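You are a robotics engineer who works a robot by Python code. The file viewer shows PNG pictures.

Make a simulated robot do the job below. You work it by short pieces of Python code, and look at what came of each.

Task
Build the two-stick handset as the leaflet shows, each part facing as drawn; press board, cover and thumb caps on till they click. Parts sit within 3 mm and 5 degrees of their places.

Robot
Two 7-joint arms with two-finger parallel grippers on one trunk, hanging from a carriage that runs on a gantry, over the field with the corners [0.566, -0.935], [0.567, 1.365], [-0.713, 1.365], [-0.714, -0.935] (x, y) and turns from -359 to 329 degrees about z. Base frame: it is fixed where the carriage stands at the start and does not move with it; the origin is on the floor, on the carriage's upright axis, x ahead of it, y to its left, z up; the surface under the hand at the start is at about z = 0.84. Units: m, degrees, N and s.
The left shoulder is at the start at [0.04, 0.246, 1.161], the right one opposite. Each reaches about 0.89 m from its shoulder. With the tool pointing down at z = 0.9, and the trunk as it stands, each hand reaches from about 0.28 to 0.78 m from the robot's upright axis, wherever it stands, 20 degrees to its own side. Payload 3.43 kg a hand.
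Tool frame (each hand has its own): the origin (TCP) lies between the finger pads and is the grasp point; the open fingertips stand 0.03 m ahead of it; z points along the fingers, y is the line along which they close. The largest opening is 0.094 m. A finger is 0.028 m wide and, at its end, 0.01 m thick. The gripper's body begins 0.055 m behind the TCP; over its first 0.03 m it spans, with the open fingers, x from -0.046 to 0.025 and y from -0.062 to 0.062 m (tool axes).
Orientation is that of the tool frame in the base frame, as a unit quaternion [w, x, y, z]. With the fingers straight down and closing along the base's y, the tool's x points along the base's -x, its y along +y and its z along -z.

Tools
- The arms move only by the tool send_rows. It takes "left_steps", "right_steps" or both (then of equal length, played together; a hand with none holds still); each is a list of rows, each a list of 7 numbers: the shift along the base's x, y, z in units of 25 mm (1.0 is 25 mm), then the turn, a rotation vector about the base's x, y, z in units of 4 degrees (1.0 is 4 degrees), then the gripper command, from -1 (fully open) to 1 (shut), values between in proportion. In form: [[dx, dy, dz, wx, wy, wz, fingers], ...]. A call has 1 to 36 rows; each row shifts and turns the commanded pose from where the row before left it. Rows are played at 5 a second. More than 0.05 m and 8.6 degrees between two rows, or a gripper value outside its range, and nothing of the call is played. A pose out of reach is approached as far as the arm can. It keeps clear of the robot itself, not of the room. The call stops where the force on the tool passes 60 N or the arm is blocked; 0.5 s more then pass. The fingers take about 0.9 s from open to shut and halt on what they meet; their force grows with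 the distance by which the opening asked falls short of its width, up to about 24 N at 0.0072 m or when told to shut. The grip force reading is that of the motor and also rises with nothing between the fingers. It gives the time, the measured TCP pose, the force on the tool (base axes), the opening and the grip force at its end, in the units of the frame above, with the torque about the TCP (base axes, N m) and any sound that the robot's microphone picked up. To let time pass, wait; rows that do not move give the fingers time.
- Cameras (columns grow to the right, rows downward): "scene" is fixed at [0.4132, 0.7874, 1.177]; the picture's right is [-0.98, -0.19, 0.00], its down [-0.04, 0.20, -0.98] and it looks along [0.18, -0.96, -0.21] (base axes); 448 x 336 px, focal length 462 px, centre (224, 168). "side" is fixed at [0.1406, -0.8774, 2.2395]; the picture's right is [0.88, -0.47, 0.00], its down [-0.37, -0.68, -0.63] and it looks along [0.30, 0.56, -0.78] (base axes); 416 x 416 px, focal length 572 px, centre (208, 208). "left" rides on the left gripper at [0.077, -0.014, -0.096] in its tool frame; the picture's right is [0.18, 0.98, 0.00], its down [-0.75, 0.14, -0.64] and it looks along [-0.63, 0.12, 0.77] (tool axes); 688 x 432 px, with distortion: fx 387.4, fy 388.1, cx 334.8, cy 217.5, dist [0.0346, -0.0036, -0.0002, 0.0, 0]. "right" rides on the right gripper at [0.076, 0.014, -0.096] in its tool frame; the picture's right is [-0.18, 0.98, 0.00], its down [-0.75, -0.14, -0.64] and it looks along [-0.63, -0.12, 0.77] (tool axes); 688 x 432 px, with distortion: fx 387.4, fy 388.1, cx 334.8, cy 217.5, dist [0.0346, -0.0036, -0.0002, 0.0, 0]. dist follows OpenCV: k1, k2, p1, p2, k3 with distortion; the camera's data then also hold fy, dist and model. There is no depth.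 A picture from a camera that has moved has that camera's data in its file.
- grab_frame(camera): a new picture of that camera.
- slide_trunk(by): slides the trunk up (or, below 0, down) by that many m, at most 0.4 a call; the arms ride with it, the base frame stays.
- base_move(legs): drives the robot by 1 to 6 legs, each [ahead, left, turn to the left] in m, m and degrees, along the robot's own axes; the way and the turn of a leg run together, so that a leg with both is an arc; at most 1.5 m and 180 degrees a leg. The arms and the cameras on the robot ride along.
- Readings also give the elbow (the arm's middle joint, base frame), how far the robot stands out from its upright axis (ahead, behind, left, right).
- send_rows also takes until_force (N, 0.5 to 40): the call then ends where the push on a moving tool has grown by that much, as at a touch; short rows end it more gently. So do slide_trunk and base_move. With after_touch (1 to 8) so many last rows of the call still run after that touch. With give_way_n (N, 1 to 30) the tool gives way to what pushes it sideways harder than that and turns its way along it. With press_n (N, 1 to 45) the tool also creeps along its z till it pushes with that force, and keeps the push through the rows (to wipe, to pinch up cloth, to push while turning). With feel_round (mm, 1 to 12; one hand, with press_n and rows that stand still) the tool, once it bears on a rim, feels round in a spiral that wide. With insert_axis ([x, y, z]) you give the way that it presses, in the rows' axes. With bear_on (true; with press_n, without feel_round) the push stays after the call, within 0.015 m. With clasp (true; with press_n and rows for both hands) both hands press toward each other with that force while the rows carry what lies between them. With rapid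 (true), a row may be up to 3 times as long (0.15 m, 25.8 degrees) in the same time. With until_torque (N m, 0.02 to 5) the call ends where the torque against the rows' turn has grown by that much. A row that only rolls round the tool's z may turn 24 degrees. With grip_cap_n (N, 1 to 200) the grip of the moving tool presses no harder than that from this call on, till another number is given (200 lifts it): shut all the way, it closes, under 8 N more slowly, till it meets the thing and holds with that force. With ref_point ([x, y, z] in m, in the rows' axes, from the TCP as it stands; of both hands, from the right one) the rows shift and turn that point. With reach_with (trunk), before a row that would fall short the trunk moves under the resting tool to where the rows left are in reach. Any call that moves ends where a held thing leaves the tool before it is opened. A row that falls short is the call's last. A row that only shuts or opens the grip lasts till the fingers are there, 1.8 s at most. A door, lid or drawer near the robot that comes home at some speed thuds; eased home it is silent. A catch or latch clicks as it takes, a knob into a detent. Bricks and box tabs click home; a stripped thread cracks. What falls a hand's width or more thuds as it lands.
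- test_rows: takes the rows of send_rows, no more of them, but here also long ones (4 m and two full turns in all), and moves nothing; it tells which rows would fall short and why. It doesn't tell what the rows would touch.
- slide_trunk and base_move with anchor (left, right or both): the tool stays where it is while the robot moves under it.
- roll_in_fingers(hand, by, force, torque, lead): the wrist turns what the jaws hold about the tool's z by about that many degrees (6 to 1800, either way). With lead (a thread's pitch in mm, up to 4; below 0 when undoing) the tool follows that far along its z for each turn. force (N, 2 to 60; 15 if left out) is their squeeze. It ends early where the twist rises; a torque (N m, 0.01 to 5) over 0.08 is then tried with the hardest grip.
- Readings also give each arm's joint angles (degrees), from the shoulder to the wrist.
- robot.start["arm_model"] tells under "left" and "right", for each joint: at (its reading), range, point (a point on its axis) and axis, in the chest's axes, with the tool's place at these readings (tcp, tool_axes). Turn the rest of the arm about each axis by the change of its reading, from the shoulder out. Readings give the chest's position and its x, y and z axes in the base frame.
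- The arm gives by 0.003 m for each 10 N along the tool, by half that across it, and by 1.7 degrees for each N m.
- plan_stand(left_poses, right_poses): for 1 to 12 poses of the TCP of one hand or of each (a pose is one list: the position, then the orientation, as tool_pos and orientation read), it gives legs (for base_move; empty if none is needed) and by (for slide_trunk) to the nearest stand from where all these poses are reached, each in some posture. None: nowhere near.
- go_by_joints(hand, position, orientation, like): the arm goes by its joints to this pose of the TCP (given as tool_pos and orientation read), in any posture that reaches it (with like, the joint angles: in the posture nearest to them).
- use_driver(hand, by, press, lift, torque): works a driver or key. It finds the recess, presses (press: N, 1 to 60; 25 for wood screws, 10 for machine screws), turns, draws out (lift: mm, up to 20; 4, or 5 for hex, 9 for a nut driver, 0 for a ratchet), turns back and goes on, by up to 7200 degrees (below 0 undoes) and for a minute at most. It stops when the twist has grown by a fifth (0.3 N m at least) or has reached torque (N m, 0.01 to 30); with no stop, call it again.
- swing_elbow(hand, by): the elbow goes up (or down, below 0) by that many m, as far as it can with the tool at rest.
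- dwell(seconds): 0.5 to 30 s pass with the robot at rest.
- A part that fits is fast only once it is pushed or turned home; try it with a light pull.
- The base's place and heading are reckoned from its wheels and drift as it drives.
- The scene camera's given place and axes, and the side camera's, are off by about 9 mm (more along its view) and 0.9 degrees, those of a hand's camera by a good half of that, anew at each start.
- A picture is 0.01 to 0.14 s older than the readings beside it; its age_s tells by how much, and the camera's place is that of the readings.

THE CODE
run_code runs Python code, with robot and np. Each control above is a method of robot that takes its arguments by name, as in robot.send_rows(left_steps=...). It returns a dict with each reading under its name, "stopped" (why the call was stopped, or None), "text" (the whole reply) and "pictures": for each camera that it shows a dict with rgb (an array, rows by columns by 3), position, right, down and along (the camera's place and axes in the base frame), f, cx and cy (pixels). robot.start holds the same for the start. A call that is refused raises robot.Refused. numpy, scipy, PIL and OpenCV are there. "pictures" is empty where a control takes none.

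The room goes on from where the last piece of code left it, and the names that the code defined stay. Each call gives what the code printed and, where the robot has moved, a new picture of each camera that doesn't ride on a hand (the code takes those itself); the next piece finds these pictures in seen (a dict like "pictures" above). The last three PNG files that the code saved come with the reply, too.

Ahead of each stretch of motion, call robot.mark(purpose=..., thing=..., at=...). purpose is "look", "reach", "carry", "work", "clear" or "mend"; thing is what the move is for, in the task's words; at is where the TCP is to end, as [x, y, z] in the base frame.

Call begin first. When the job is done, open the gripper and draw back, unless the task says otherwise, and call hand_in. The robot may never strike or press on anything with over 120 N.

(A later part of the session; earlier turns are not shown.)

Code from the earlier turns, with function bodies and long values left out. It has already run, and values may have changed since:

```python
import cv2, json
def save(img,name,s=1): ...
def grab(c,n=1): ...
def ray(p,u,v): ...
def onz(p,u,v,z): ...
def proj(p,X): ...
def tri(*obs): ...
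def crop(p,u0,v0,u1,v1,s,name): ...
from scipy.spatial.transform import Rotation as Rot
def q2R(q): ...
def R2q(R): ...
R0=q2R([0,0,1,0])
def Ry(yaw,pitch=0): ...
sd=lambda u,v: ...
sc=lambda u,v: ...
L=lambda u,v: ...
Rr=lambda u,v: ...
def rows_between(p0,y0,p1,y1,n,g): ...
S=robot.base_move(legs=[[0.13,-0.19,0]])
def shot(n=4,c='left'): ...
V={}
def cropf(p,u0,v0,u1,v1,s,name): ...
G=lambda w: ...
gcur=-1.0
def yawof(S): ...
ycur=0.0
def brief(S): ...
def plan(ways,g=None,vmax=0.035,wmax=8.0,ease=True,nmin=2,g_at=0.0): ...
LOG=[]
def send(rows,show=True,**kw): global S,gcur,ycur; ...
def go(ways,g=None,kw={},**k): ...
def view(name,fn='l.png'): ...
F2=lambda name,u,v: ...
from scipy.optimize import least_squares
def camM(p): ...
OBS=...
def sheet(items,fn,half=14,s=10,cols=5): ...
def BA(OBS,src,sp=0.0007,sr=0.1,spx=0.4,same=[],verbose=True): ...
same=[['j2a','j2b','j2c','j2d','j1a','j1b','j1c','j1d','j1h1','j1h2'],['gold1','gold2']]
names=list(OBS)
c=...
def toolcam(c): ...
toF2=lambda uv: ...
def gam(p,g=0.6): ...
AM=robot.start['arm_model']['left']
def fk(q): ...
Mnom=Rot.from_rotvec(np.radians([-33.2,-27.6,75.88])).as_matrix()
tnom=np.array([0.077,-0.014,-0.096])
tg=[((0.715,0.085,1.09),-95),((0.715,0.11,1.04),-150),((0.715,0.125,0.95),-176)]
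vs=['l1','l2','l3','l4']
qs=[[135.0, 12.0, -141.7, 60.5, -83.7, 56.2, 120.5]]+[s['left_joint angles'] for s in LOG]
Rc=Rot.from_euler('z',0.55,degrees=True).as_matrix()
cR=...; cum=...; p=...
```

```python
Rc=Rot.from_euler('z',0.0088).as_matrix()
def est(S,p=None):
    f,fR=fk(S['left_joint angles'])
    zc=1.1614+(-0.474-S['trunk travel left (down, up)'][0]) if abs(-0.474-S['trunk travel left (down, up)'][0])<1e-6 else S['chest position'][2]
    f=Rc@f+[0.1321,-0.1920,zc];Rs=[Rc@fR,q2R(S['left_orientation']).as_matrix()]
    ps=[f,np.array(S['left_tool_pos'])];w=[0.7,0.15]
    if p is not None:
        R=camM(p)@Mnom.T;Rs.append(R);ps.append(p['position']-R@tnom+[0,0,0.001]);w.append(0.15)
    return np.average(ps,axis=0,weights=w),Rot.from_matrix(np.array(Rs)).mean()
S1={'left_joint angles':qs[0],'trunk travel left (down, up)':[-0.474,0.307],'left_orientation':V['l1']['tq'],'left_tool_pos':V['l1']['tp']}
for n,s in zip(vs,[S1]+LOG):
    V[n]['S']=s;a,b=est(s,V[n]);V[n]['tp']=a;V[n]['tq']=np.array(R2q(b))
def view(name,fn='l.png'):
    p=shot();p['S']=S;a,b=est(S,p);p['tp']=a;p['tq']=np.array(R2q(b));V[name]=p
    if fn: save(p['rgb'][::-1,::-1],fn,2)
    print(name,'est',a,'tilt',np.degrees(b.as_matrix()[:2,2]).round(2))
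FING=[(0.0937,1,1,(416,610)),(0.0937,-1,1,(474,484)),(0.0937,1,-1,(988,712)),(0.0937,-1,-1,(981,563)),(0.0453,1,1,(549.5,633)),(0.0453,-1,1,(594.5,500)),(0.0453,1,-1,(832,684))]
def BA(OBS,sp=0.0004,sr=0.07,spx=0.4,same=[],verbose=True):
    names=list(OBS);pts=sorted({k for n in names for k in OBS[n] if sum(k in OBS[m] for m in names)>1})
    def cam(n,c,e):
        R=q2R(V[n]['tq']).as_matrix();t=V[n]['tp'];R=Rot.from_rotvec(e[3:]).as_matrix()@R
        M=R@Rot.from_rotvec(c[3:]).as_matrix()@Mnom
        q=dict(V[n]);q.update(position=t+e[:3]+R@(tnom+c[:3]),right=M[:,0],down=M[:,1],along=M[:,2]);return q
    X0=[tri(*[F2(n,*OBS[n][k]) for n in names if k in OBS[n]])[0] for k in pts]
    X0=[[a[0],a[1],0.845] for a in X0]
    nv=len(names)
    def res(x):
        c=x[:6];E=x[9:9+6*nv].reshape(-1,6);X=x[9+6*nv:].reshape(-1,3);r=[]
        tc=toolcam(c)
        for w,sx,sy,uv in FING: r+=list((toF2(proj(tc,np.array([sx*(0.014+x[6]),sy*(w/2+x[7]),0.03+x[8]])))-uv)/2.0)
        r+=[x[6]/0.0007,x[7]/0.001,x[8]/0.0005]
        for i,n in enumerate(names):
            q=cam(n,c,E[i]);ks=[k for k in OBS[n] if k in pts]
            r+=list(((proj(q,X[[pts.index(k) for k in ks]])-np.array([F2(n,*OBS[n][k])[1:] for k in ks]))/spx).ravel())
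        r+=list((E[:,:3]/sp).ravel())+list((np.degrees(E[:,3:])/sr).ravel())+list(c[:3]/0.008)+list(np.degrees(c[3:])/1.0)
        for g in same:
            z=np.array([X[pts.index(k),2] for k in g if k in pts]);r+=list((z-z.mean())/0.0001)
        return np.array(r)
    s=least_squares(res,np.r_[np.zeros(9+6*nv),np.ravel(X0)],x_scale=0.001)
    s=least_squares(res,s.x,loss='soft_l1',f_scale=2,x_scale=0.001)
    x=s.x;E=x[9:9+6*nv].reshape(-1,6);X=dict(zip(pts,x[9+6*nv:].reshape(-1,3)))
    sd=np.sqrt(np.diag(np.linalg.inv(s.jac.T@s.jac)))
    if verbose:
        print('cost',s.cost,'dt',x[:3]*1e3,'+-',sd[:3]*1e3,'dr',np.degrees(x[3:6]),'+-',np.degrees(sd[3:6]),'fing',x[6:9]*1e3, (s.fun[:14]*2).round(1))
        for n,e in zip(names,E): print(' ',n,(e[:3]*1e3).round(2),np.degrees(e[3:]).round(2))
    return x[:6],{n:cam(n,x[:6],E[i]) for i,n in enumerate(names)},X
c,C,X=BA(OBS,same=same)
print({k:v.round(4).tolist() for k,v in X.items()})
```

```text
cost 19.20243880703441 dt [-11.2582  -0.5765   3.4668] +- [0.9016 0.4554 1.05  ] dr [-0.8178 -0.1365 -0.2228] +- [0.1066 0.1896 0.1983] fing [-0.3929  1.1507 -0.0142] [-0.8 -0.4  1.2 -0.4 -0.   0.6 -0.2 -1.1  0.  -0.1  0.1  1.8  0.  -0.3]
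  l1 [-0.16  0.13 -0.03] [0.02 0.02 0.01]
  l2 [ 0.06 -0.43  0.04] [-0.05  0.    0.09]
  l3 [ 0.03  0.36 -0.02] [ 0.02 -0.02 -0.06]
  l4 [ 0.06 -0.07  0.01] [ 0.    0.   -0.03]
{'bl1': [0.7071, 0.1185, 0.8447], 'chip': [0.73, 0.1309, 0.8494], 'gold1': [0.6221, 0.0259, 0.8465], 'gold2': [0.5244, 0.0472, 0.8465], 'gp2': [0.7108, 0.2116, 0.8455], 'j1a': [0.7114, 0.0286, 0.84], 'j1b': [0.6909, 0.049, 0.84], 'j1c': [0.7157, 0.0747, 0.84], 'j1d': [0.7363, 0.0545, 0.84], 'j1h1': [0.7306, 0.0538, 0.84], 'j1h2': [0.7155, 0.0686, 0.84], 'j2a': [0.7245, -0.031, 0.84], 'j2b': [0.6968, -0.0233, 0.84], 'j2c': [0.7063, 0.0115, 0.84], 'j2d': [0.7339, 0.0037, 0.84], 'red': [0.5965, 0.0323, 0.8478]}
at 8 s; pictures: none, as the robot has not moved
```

```python
def CAM(n):
    if n in C: return C[n]
    R=q2R(V[n]['tq']).as_matrix();M=R@Rot.from_rotvec(c[3:]).as_matrix()@Mnom
    q=dict(V[n]);q.update(position=V[n]['tp']+R@(tnom+c[:3]),right=M[:,0],down=M[:,1],along=M[:,2]);return q
def K2(n,u,v): return (CAM(n),*F2(n,u,v)[1:])
def axes(yaw):
    a=np.radians(yaw);return np.array([np.cos(a),np.sin(a),0]),np.array([-np.sin(a),np.cos(a),0])
def ortho(n,cen,yaw,w,h,s=10,grid=5,g=0.8,lab=True):
    """picture right = direction yaw; mm"""
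    p=CAM(n) if isinstance(n,str) else n;ex,ey=axes(yaw)
    xs=(np.arange(int(w*s))/s-w/2)/1e3;ys=(h/2-np.arange(int(h*s))/s)/1e3
    Pw=np.array(cen)+xs[None,:,None]*ex+ys[:,None,None]*ey
    uv=proj(p,Pw).astype(np.float32)
    im=cv2.remap((255*(p['rgb']/255)**g).astype(np.float32),uv[...,0],uv[...,1],cv2.INTER_CUBIC)
    im=np.ascontiguousarray(np.clip(im,0,255).astype(np.uint8))
    if grid:
        for x in range(-int(w/2//grid)*grid,int(w/2)+1,grid):
            for y in range(-int(h/2//grid)*grid,int(h/2)+1,grid):
                cv2.drawMarker(im,(int(round((x+w/2)*s)),int(round((h/2-y)*s))),(0,255,255),cv2.MARKER_CROSS,11 if x==0 and y==0 else 3,1)
    if lab and isinstance(n,str): cv2.putText(im,n,(3,14),0,0.5,(255,255,255),1)
    return im
save(np.vstack([ortho(n,(0.728,0.131,0.848),8,70,34,12) for n in ['l1','l3','l4']]),'a.png')
save(np.vstack([ortho(n,(0.576,0.051,0.8462),-12.3,160,70,8) for n in ['l2','l3']]),'b.png')
crop(grab('scene',6),85,260,140,295,20,'c.png')
```

```text
at 8 s; pictures: a.png, b.png, c.png
```

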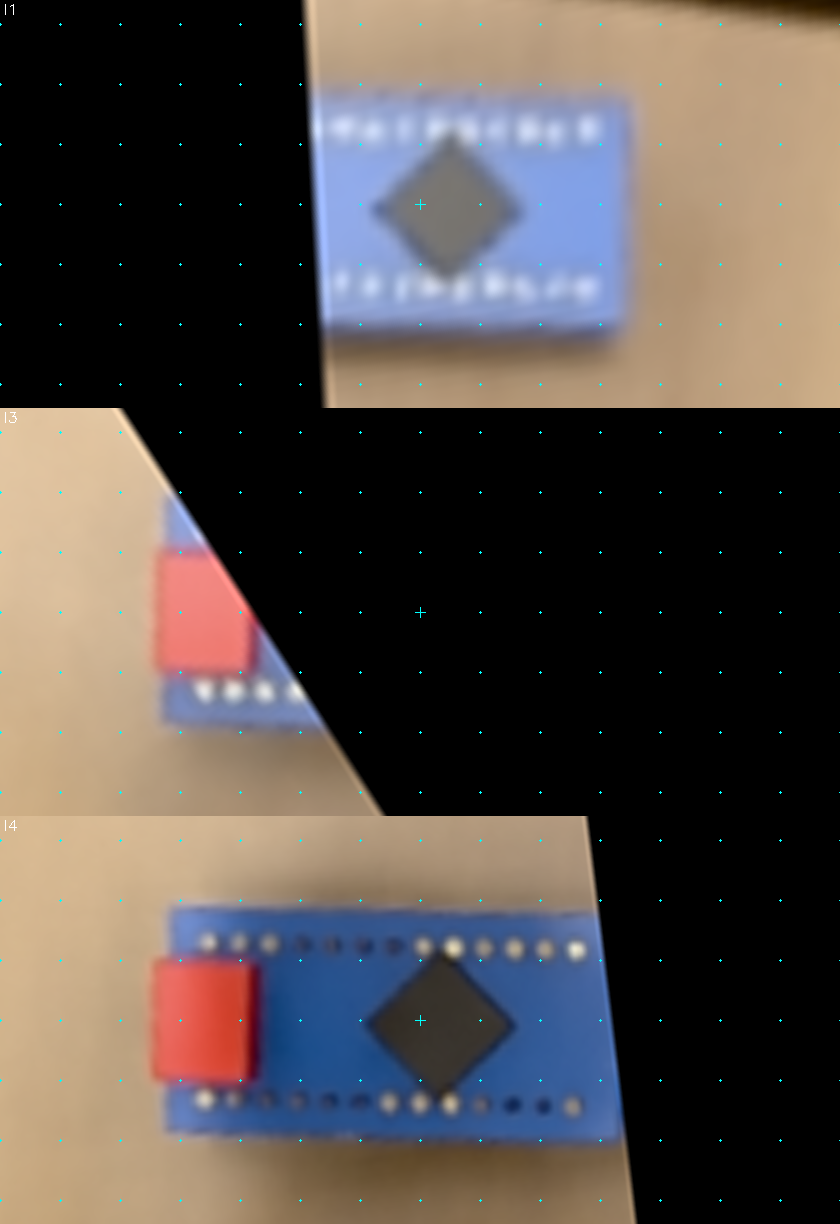

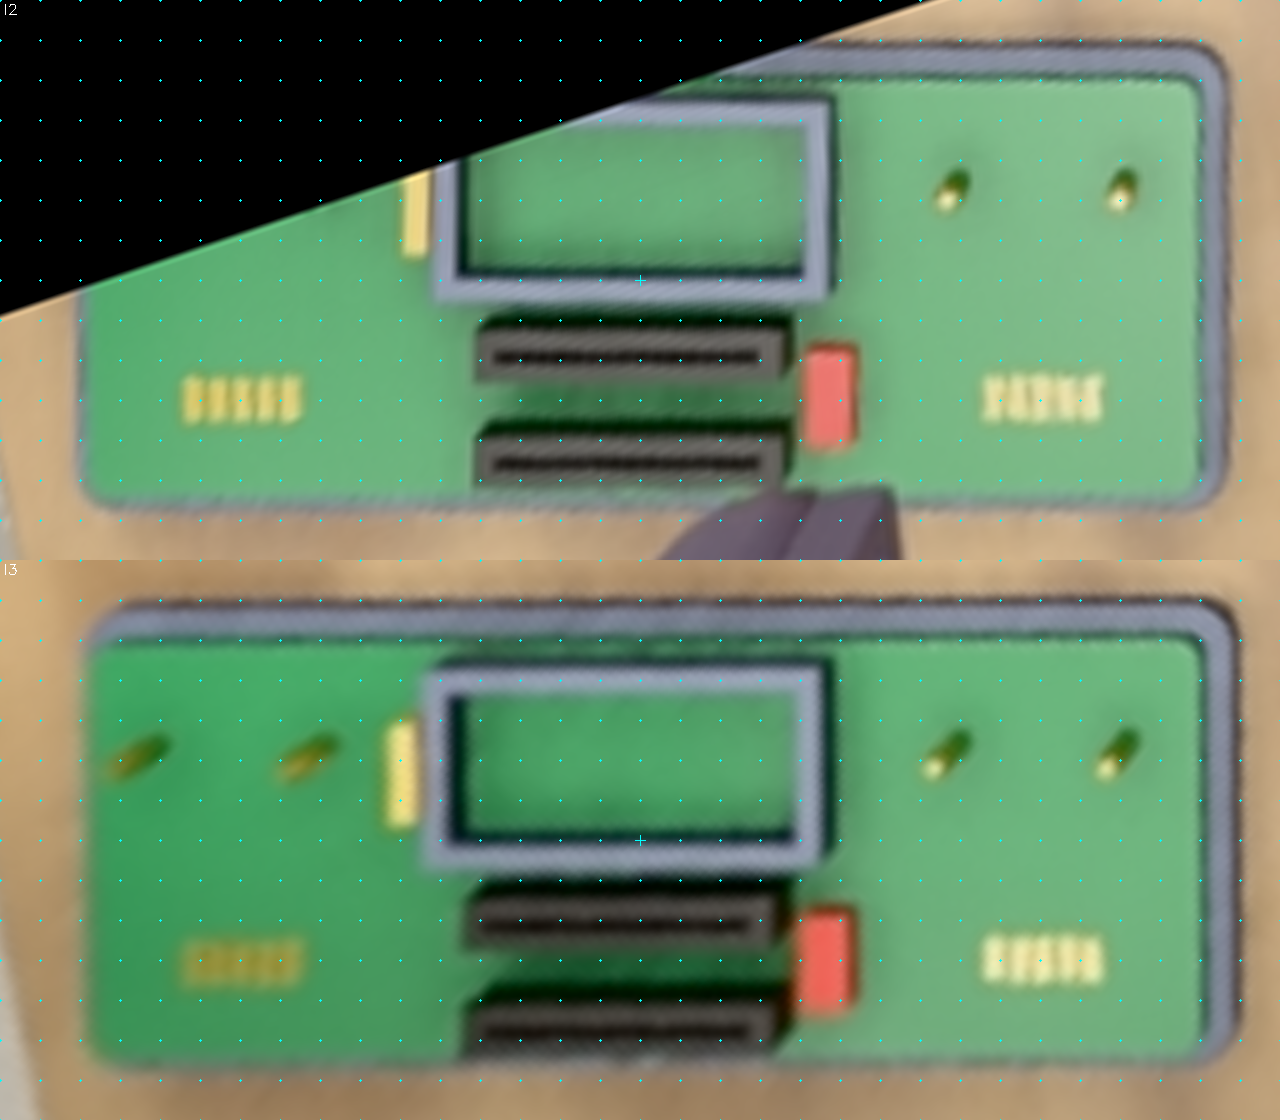

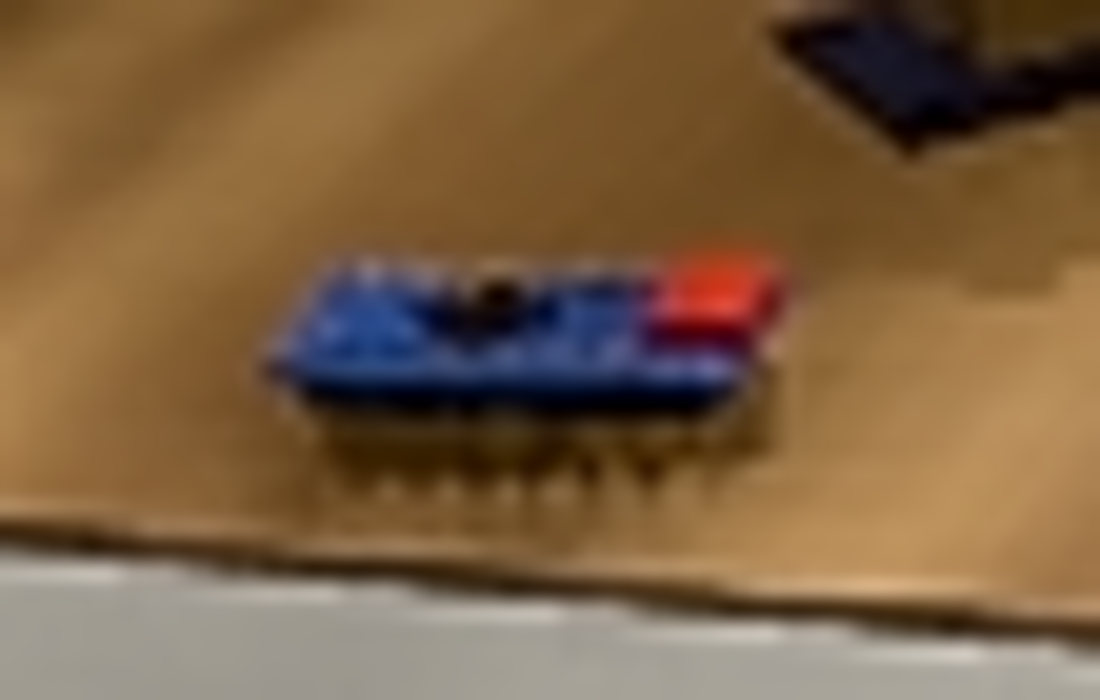

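```python
def O(n,cen,yaw,w,h,s,u,v):
    ex,ey=axes(yaw);Pw=np.array(cen)+(u/s-w/2)/1e3*ex+(h/2-v/s)/1e3*ey;p=CAM(n);return (p,*proj(p,Pw))
ob=((0.576,0.051,0.8462),-12.3,160,70,8)
for k,a,b in [('slot1',(626.5,357),(616,364)),('slot2',(627,463),(616.5,471)),('tray',(818,289),(809,295)),('tray2',(819,112),(809,117)),('peg',(947,200),(933,208)),('peg',(1119,199),(1106,208))]:
    print(k,tri(O('l2',*ob,*a),O('l3',*ob,*b)))
def yawR(R):
    x=-R.as_matrix()[:,0];y=np.degrees(np.arctan2(x[1],x[0]));return y+360*round((ycur-y)/360)
import inspect
def plan(ways,g=None,vmax=0.035,wmax=8.0,ease=True,nmin=2,g_at=0.0,start=None):
    p0,Rm=est(S) if start is None else start
    y0=yawR(Rm)
    pts=np.array([[*p0,y0]]+[[*p,y] for p,y in ways],float)
    if len(pts)>2:
        out=[pts[0]]
        for i in range(1,len(pts)-1):
            a,b,c_=pts[i-1],pts[i],pts[i+1]
            la=np.linalg.norm((b-a)[:3])+1e-9;lc=np.linalg.norm((c_-b)[:3])+1e-9
            r=min(0.02,0.4*la,0.4*lc)
            A=b+(a-b)*r/la;C_=b+(c_-b)*r/lc
            for t in np.linspace(0,1,9): out.append((1-t)**2*A+2*t*(1-t)*b+t*t*C_)
        out.append(pts[-1]);pts=np.array(out)
    d=np.diff(pts,axis=0);cost=np.maximum(np.linalg.norm(d[:,:3],axis=1)/vmax,abs(d[:,3])/wmax)+1e-9
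    s=np.r_[0,np.cumsum(cost)]
    n=max(nmin,int(np.ceil(s[-1]+(1.6 if ease else 0))))
    w=np.ones(n)
    if ease and n>=4: w[0]=w[-1]=0.4;w[1]=w[-2]=0.8
    u=np.cumsum(w)/w.sum()*s[-1]
    q=np.stack([np.interp(u,s,pts[:,k]) for k in range(4)],1)
    E=(Rm*Ry(y0).inv()).as_rotvec()
    rows=[];pp=p0;Rp=Rm
    g1=gcur if g is None else g
    for i,x in enumerate(q):
        f=u[i]/s[-1]
        Rn=Rot.from_rotvec(E*(1-0.7*f))*Ry(x[3])
        gi=g1 if f>=g_at else gcur
        rows.append([*((x[:3]-pp)/0.025),*(np.degrees((Rn*Rp.inv()).as_rotvec())/4),gi]);pp=x[:3];Rp=Rn
    return [[float(v) for v in r] for r in rows]
ex,ey=axes(8);blue=np.array([0.728,0.131,0])-0.0019*ex-0.00035*ey;print(blue)
robot.mark(purpose='reach',thing='blue board',at=[blue[0],blue[1],0.8745])
go([((blue[0],blue[1],0.90),-173),((blue[0],blue[1],0.8755),-173)],g=G(0.036),vmax=0.025);view('l5','a.png')
```

```text
slot1 (array([0.5744, 0.0436, 0.8514]), [0.0001, 0.0001])
slot2 (array([0.5717, 0.0308, 0.8515]), [0.0001, 0.0001])
tray (array([0.599 , 0.0466, 0.8509]), [0.0001, 0.0001])
tray2 (array([0.6039, 0.068 , 0.8513]), [0.0, 0.0])
peg (array([0.6176, 0.0547, 0.8536]), [0.0001, 0.0001])
peg (array([0.6382, 0.0503, 0.8536]), [0.0001, 0.0001])
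[0.7262 0.1304 0.    ]
t 9.5 pos [0.7231, 0.1293, 0.8773] yaw -173.00 tilt [-0.13  0.22] F [1.1, 0.3, -0.1] M [-0.01, 0.02, -0.03] open 0.0366 gf 0.1 stop None
  q [106.7, 32.5, -126.9, 72.5, -67.4, 21.5, -43.9]
  >> left joints allow a turn about the tool's z of: [140.0, -220.0]
l5 est [0.7241 0.1288 0.8769] tilt [-0.04  0.1 ]
at 10 s; pictures: scene, side, a.png
```

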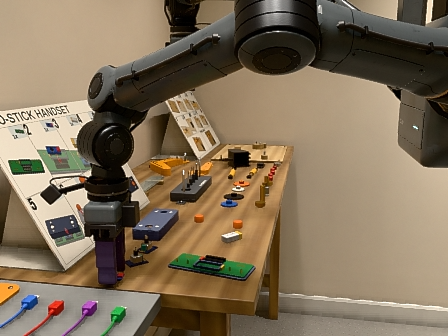

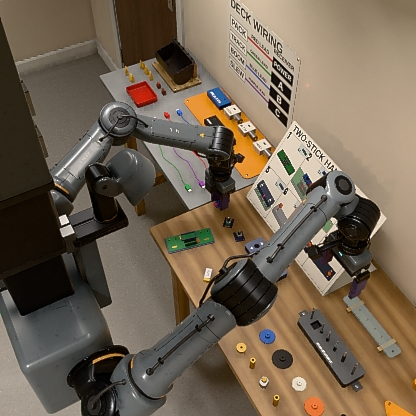

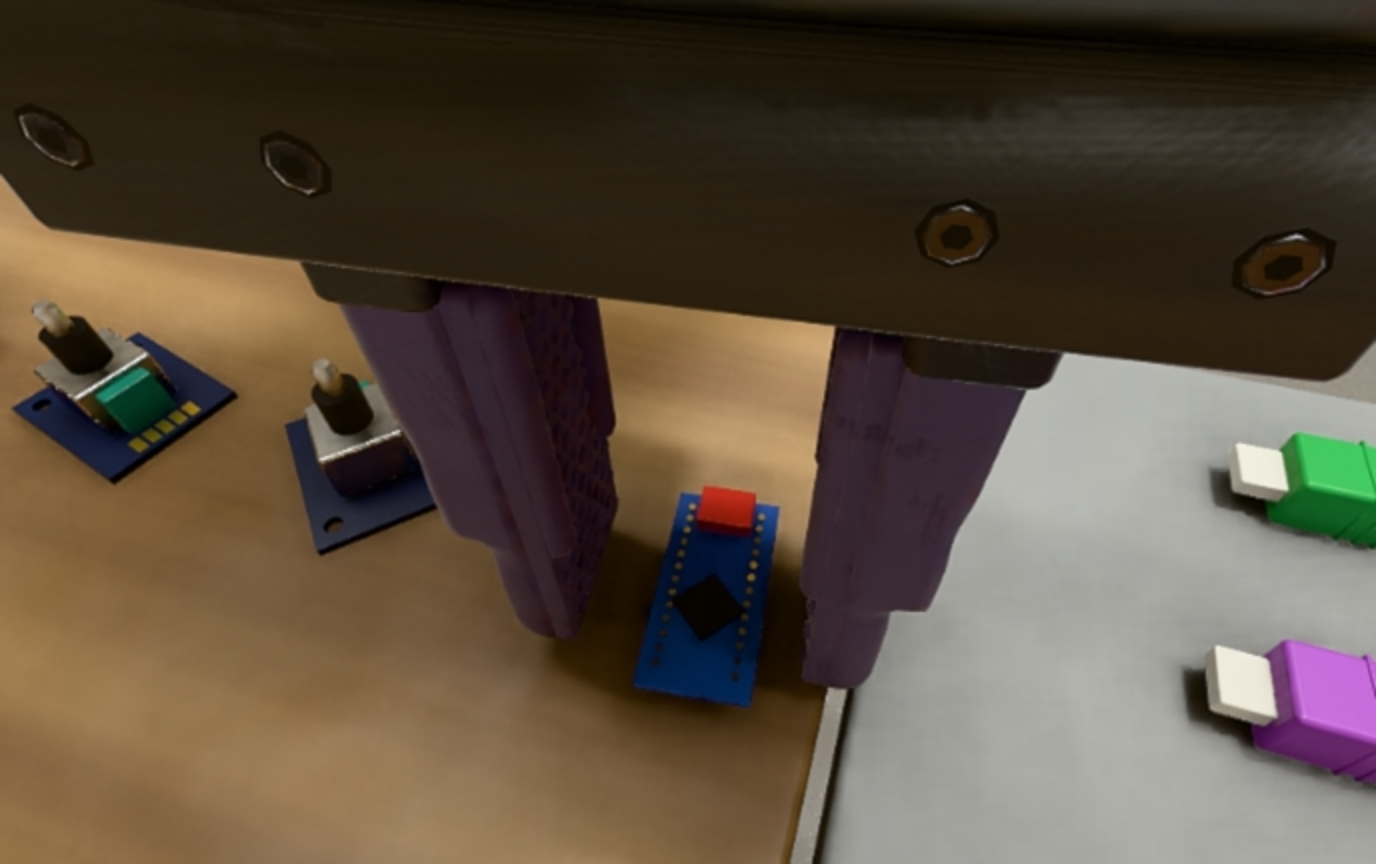

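```python
OBS['l5']=dict(j2a=(12,408),j2b=(138,333),j2c=(237,394),j2d=(111,478),j1a=(285,425),j1d=(318,549),j1h1=(333,525),bl1=(681,493),bl2=(779,507),bl3=(750,706),bl4=(633,685),chip=(708,606),gp2=(1214,646),gg=(1235,443),red1=(703,486),red2=(756,493))
OBS['l4'].update(bl2=(767,701.5),gg=(1104,632),red1=(710,690),red2=(749.5,694))
FING+= [(0.0366,1,1,(574,637)),(0.0366,-1,1,(617,503)),(0.0366,1,-1,(803,679))]
c,C,X=BA(OBS,same=same+[['bl1','bl2','bl3','bl4']])
print({k:v.round(4).tolist() for k,v in X.items()})
sheet([('l5',k,uv) for k,uv in OBS['l5'].items()]+[('l4',k,OBS['l4'][k]) for k in ['bl2','gg','red1','red2']],'a.png',half=8,s=10,cols=7)
save(np.vstack([ortho(n,(blue[0],blue[1],0.849),7,56,30,16) for n in ['l4','l5']]),'b.png')
```

```text
cost 39.5035975781076 dt [-10.9553  -0.9732   3.2271] +- [0.6844 0.3921 0.8656] dr [-0.9069 -0.1781 -0.3406] +- [0.0947 0.1387 0.1889] fing [-0.2861  1.2197 -0.0102] [-0.5 -0.8  2.  -1.1 -0.6  0.9 -0.4 -1.5 -0.3 -0.3  0.4  1.1 -0.3 -0.2]
  l1 [-0.27  0.17 -0.11] [ 0.03  0.04 -0.01]
  l2 [ 0.1  -0.38  0.04] [-0.05 -0.    0.11]
  l3 [-0.01  0.49 -0.08] [ 0.03 -0.01 -0.06]
  l4 [-0.28 -0.01  0.31] [0.04 0.02 0.08]
  l5 [ 0.5  -0.24 -0.16] [-0.03  0.   -0.1 ]
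{'bl1': [0.7082, 0.119, 0.8485], 'bl2': [0.7057, 0.1377, 0.8485], 'bl3': [0.7435, 0.1425, 0.8485], 'bl4': [0.7459, 0.1238, 0.8485], 'chip': [0.7297, 0.1312, 0.8496], 'gg': [0.6638, 0.2193, 0.8479], 'gold1': [0.6228, 0.0262, 0.8477], 'gold2': [0.5254, 0.0472, 0.8477], 'gp2': [0.7105, 0.2115, 0.8476], 'j1a': [0.7118, 0.029, 0.8413], 'j1b': [0.6914, 0.0494, 0.8413], 'j1c': [0.716, 0.075, 0.8413], 'j1d': [0.7365, 0.055, 0.8414], 'j1h1': [0.7309, 0.0543, 0.8413], 'j1h2': [0.7159, 0.069, 0.8413], 'j2a': [0.7251, -0.0305, 0.8414], 'j2b': [0.6975, -0.0228, 0.8413], 'j2c': [0.7068, 0.0122, 0.8413], 'j2d': [0.7343, 0.0044, 0.8413], 'red': [0.5972, 0.0325, 0.849], 'red1': [0.7081, 0.1235, 0.8524], 'red2': [0.7062, 0.1332, 0.8517]}
at 10 s; pictures: a.png, b.png
```

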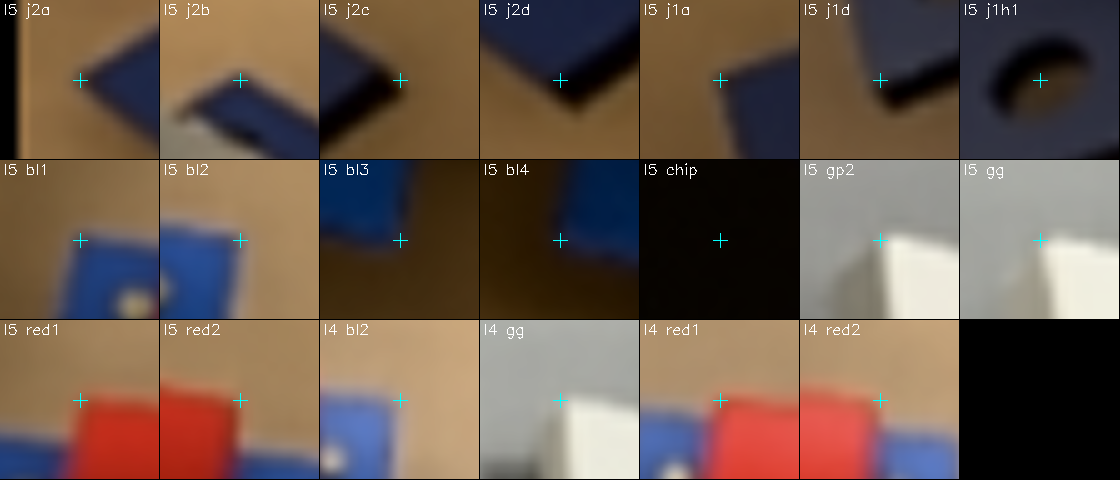

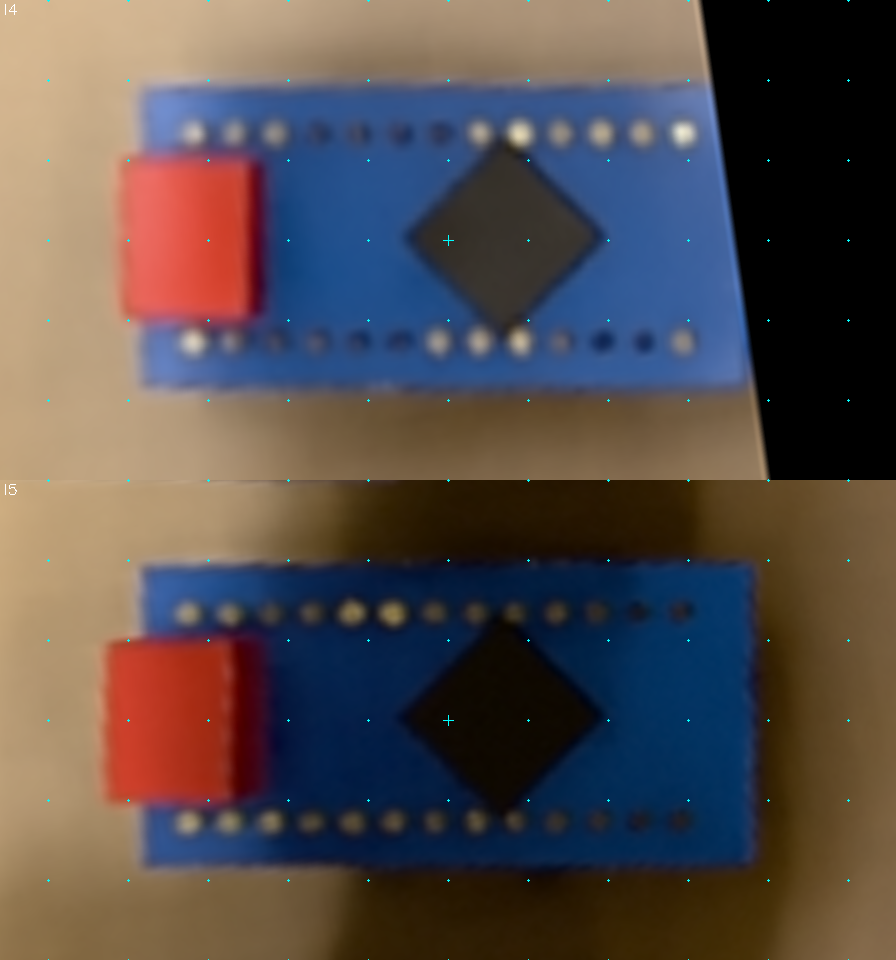

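```python
def rel(d,yaw=0,g=None,n=1):
    return [[d[0]/n/0.025,d[1]/n/0.025,d[2]/n/0.025,0,0,yaw/n/4,gcur if g is None else g]]*n
def hold(g,n=1): return [[0,0,0,0,0,0,g]]*n
send(rel((0.0012,0.0018,-0.0017),g=G(0.028))+hold(1.0,2));view('l6','a.png')
def tview(n):
    q=toolcam(c);q['rgb']=V[n]['rgb']
    # hand frame: x along the look direction, y left, z up, origin TCP
    D=np.diag([-1,1,-1.])
    for k in ('position','right','down','along'): q[k]=D@q[k]
    return q
save(ortho(tview('l6'),(0,0,0.8488-V['l6']['tp'][2]),0,56,30,16,g=0.6),'b.png')
```

```text
t 10.6 pos [0.7254, 0.1316, 0.876] yaw -173.12 tilt [-0.13  0.22] F [0.0, 1.0, -0.3] M [-0.03, 0.04, 0.0] open 0.0179 gf 24.6 stop None
  q [106.5, 32.4, -127.1, 71.9, -67.3, 21.6, -44.3]
  >> left joints allow a turn about the tool's z of: [130.0, -220.0]
l6 est [0.7256 0.1313 0.8756] tilt [-0.01  0.11]
at 11 s; pictures: scene, side, a.png, b.png
```

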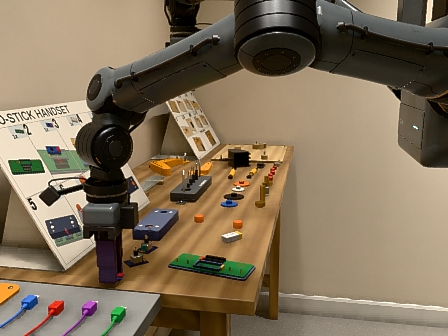

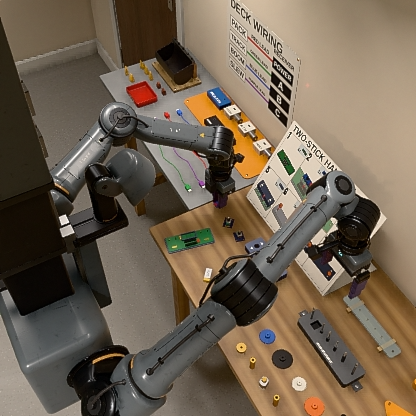

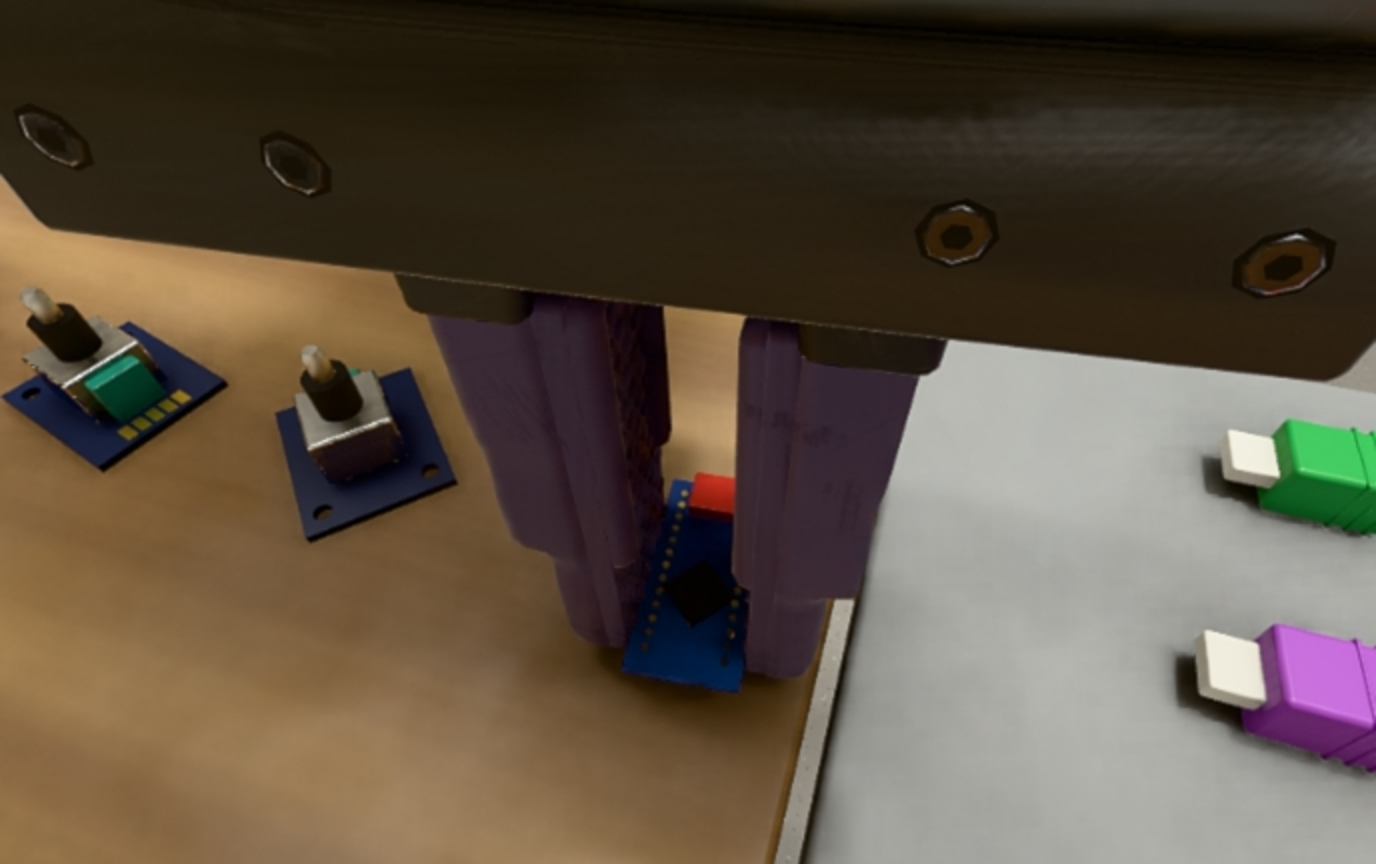

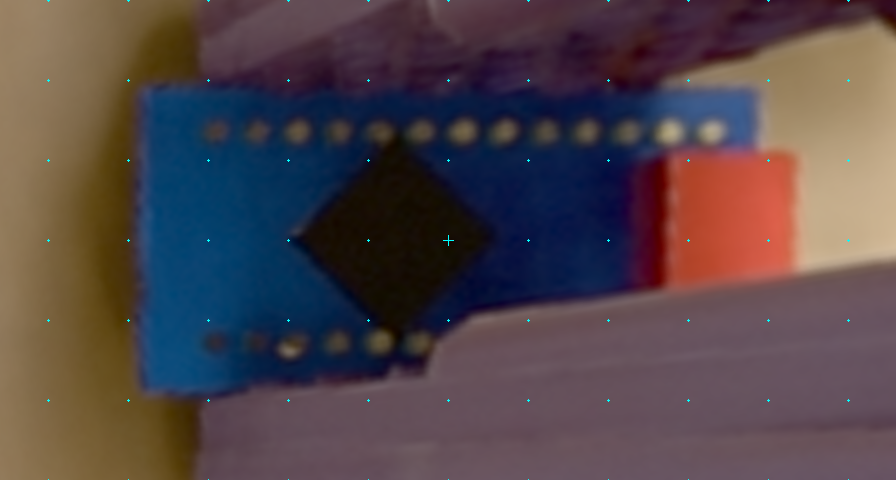

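```python
BY=-12.2;bx,by=axes(BY)
sock=np.array([0.5737,0.0375,0])
robot.mark(purpose='carry',thing='blue board',at=[sock[0],sock[1],0.884])
h=sock+0.017*bx
go([((0.7256,0.131,0.925),-168),((h[0],h[1],0.925),BY)]);view('l7','a.png')
save(np.vstack([ortho(tview('l7'),(0,0,-0.0266),0,56,30,16,g=0.6),ortho('l7',(sock[0],sock[1],0.8527),BY,56,30,16,g=0.5)]),'b.png')
```

```text
t 15.5 pos [0.5894, 0.0378, 0.9245] yaw -12.06 tilt [0.05 0.46] F [-0.3, -1.1, -0.1] M [0.01, 0.01, 0.01] open 0.0179 gf 24.1 stop None
  q [113.4, 41.5, -115.9, 111.1, -74.9, 12.4, 144.7]
  >> left joints allow a turn about the tool's z of: [320.0, -30.0]
l7 est [0.5896 0.0365 0.9241] tilt [0.06 0.45]
at 16 s; pictures: scene, side, a.png, b.png
```

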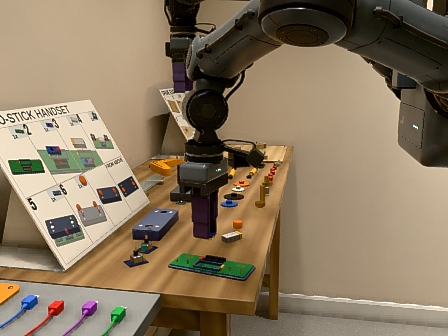

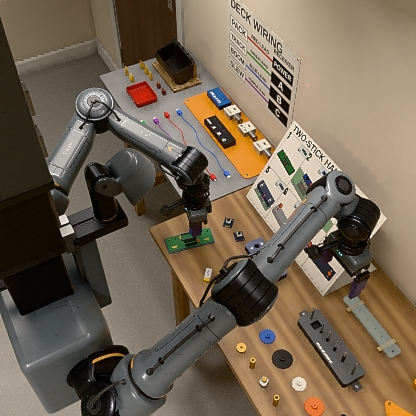

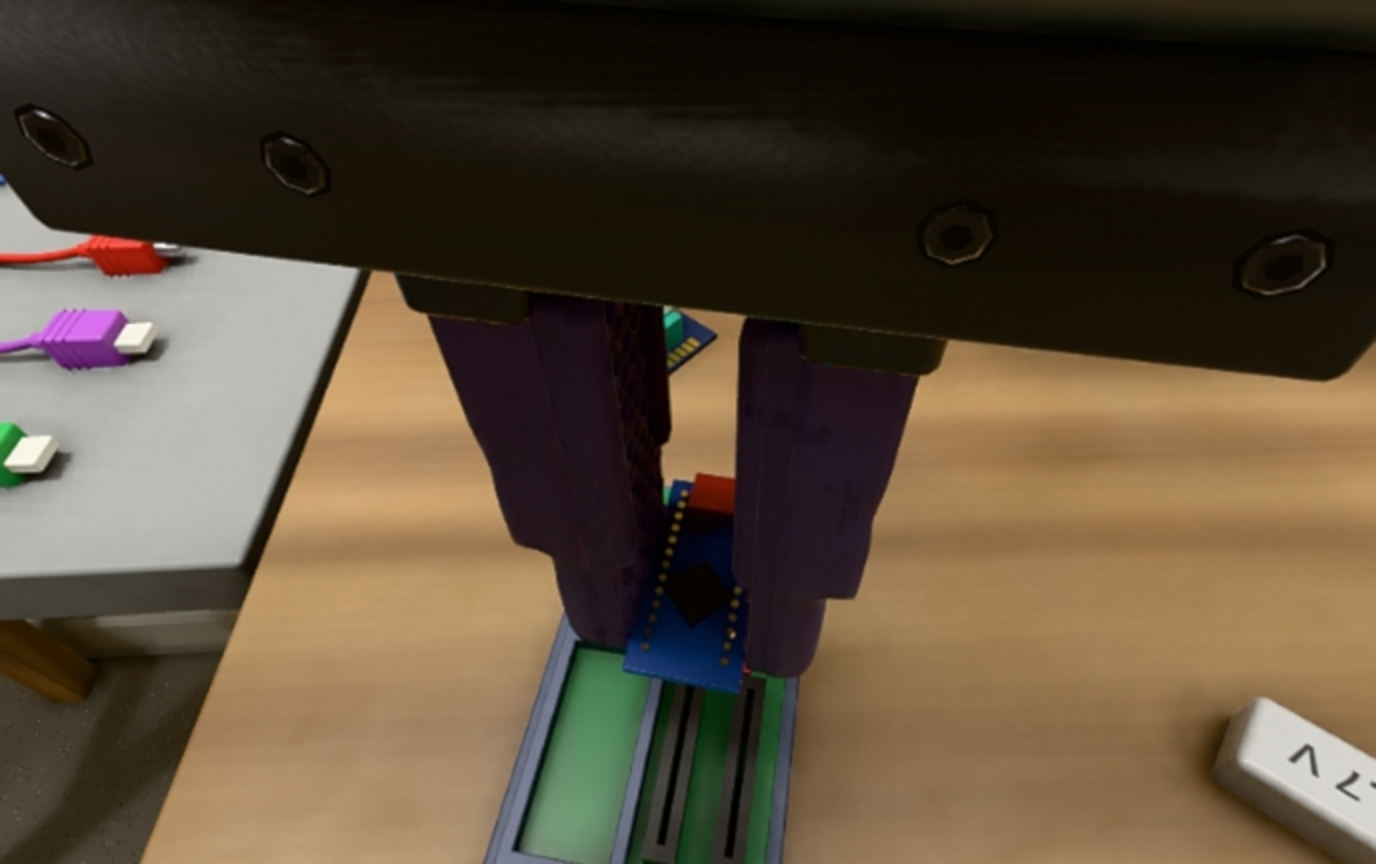

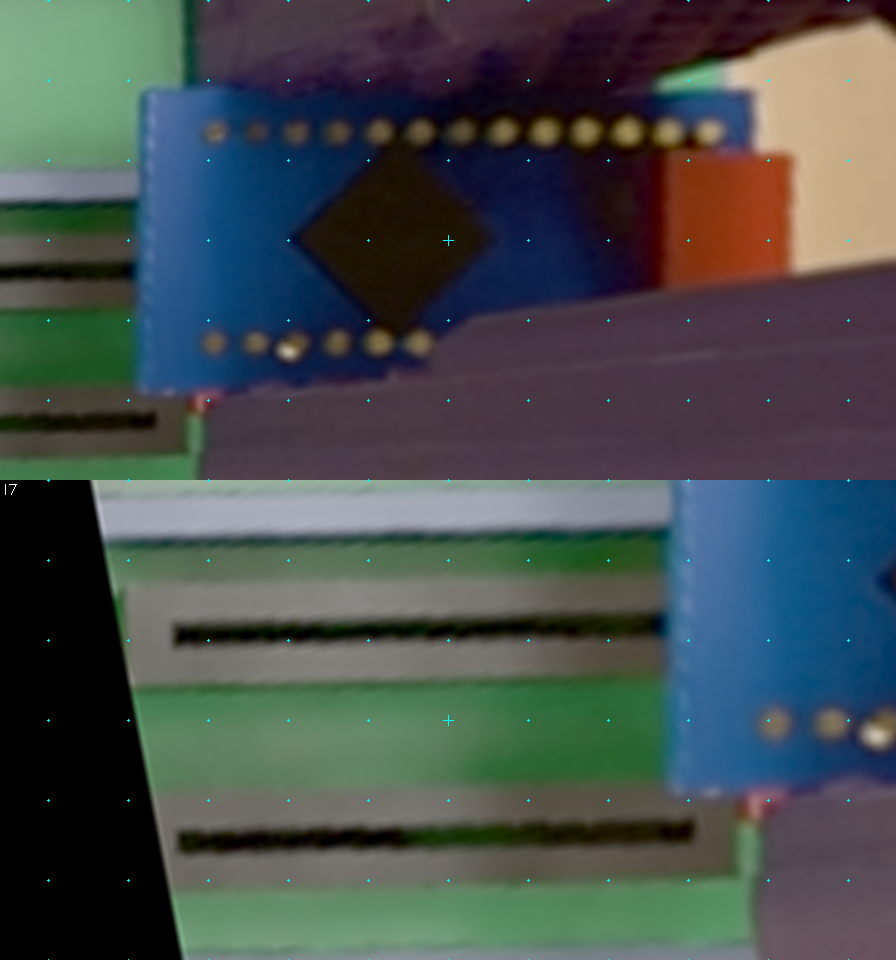

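```python
sock=sock-0.0007*bx-0.0008*by
t=sock-0.0002*bx-0.0002*by
go([((t[0],t[1],0.896),-10.9)],vmax=0.015);view('l8','a.png')
save(np.vstack([ortho(tview('l8'),(-0.01,0,-0.0266),0,56,30,16,g=0.6),ortho('l8',(*(sock-0.01*bx)[:2],0.8527),-10.9,56,30,16,g=0.5)]),'b.png');print(t)
```

```text
t 16.7 pos [0.5728, 0.0367, 0.8954] yaw -11.14 tilt [0.04 0.46] F [0.1, 0.9, 0.4] M [0.0, -0.02, 0.02] open 0.0179 gf 23.9 stop None
  q [111.6, 42.3, -118.0, 114.5, -72.0, 8.9, 148.0]
  >> left joints allow a turn about the tool's z of: [320.0, -20.0]
l8 est [0.5723 0.0354 0.896 ] tilt [0.03 0.43]
[0.5726 0.0367 0.    ]
at 17 s; pictures: scene, side, a.png, b.png
```

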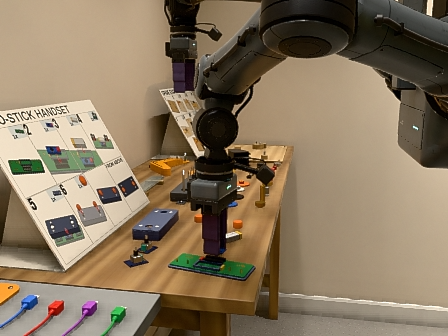

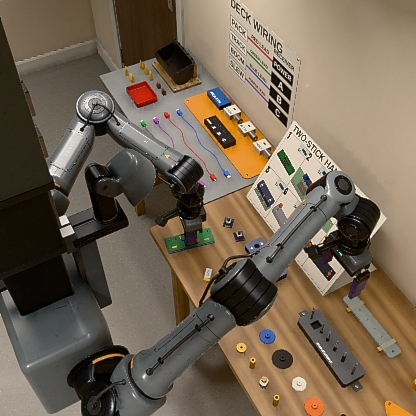

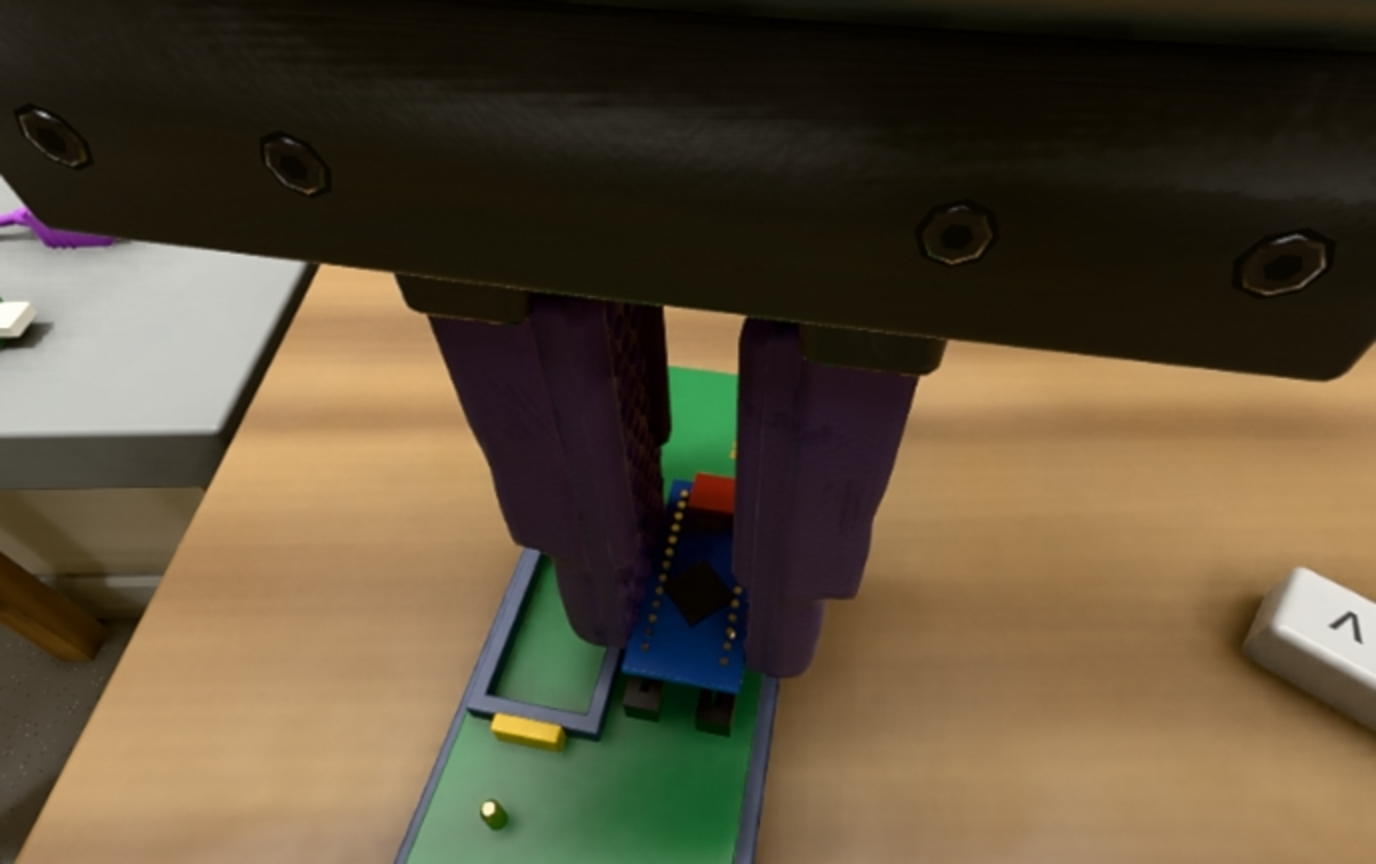

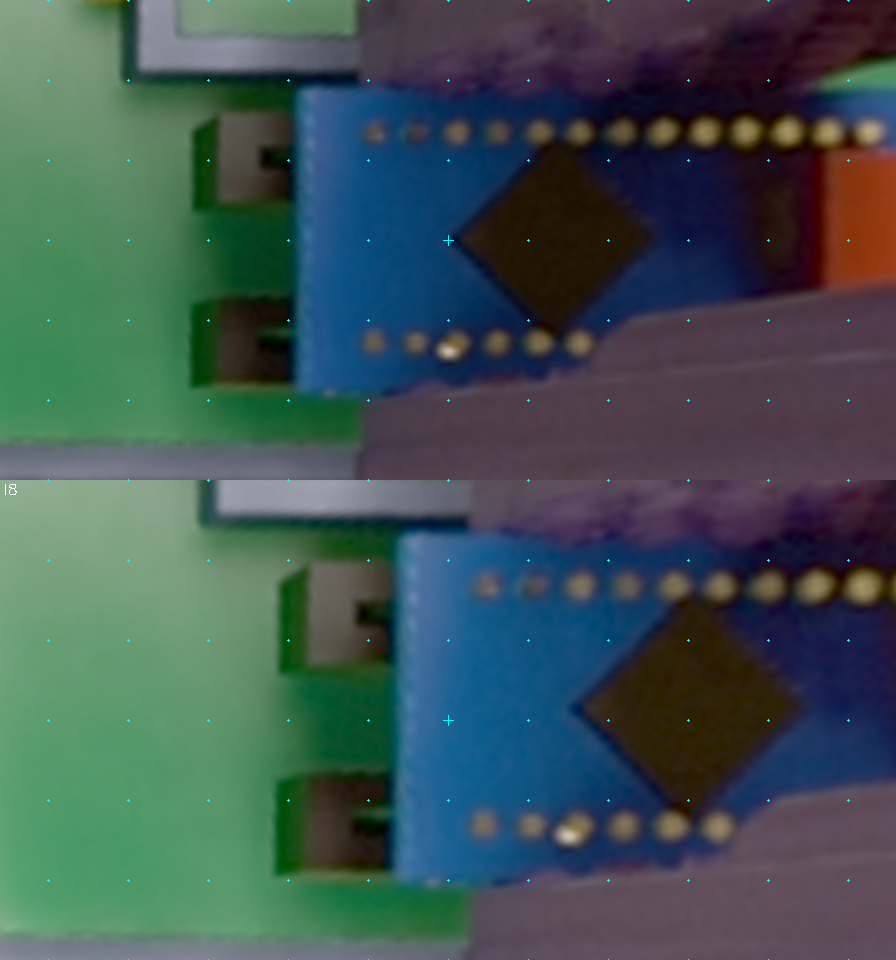

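```python
def edgefit(n,cen,yaw,x0,x1,y,hw=1.2,sign=0,ch=None,s=16):
    """fits a line to an edge that runs along x, in the ortho frame; gives y at the middle and the angle"""
    ex,ey=axes(yaw);cc=np.array(cen)+ex*(x0+x1)/2e3+ey*y/1e3
    im=ortho(n,cc,yaw,x1-x0,2*hw,s,grid=0,g=1,lab=False).astype(float)
    im=cv2.GaussianBlur(im,(0,0),2.0)
    gr=np.linalg.norm(np.gradient(im,axis=0),axis=2);gr[:2]=0;gr[-2:]=0
    w=np.clip(gr-0.6*gr.max(0),0,None);ys=hw-(w*np.arange(len(gr))[:,None]).sum(0)/(w.sum(0)+1e-9)/s
    xs=np.arange(gr.shape[1])/s-(x1-x0)/2
    a=np.polyfit(xs,ys,1)
    for i in range(3):
        r=ys-np.polyval(a,xs);k=abs(r)<max(0.08,2*np.median(abs(r))/0.67);a=np.polyfit(xs[k],ys[k],1)
    return round(y+a[1],2),round(yaw+np.degrees(a[0]),2),round(r[k].std(),2)
cc=(*sock[:2],0.8527)
save(np.vstack([ortho(n,(*(sock-0.01*bx+0.012*by)[:2],0.8527),-10.9,100,66,9,g=0.6) for n in ('l7','l8')]),'a.png')
for y in (-14.2,12.0,14.3,32.5,35.3): print('l7',edgefit('l7',cc,-10.9,-15,10,y))
for y in (-13.6,-16.5): print('l8',edgefit('l8',cc,-10.9,-40,-12,y))
for y in (12.4,15,32.5,35.5): print('l8',edgefit('l8',cc,-10.9,-20,-9 if y<20 else 10,y))
```

```text
l7 (np.float64(-13.67), np.float64(-10.86), np.float64(0.07))
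l7 (np.float64(12.73), np.float64(-10.97), np.float64(0.03))
l7 (np.float64(15.01), np.float64(-10.81), np.float64(0.04))
l7 (np.float64(32.87), np.float64(-10.97), np.float64(0.03))
l7 (np.float64(34.43), np.float64(-10.87), np.float64(0.01))
l8 (np.float64(-13.39), np.float64(-11.68), np.float64(0.08))
l8 (np.float64(-16.38), np.float64(-12.33), np.float64(0.07))
l8 (np.float64(12.87), np.float64(-16.77), np.float64(0.23))
l8 (np.float64(15.55), np.float64(-8.27), np.float64(0.08))
l8 (np.float64(32.44), np.float64(-12.42), np.float64(0.2))
l8 (np.float64(34.69), np.float64(-11.2), np.float64(0.02))
at 17 s; pictures: a.png
```

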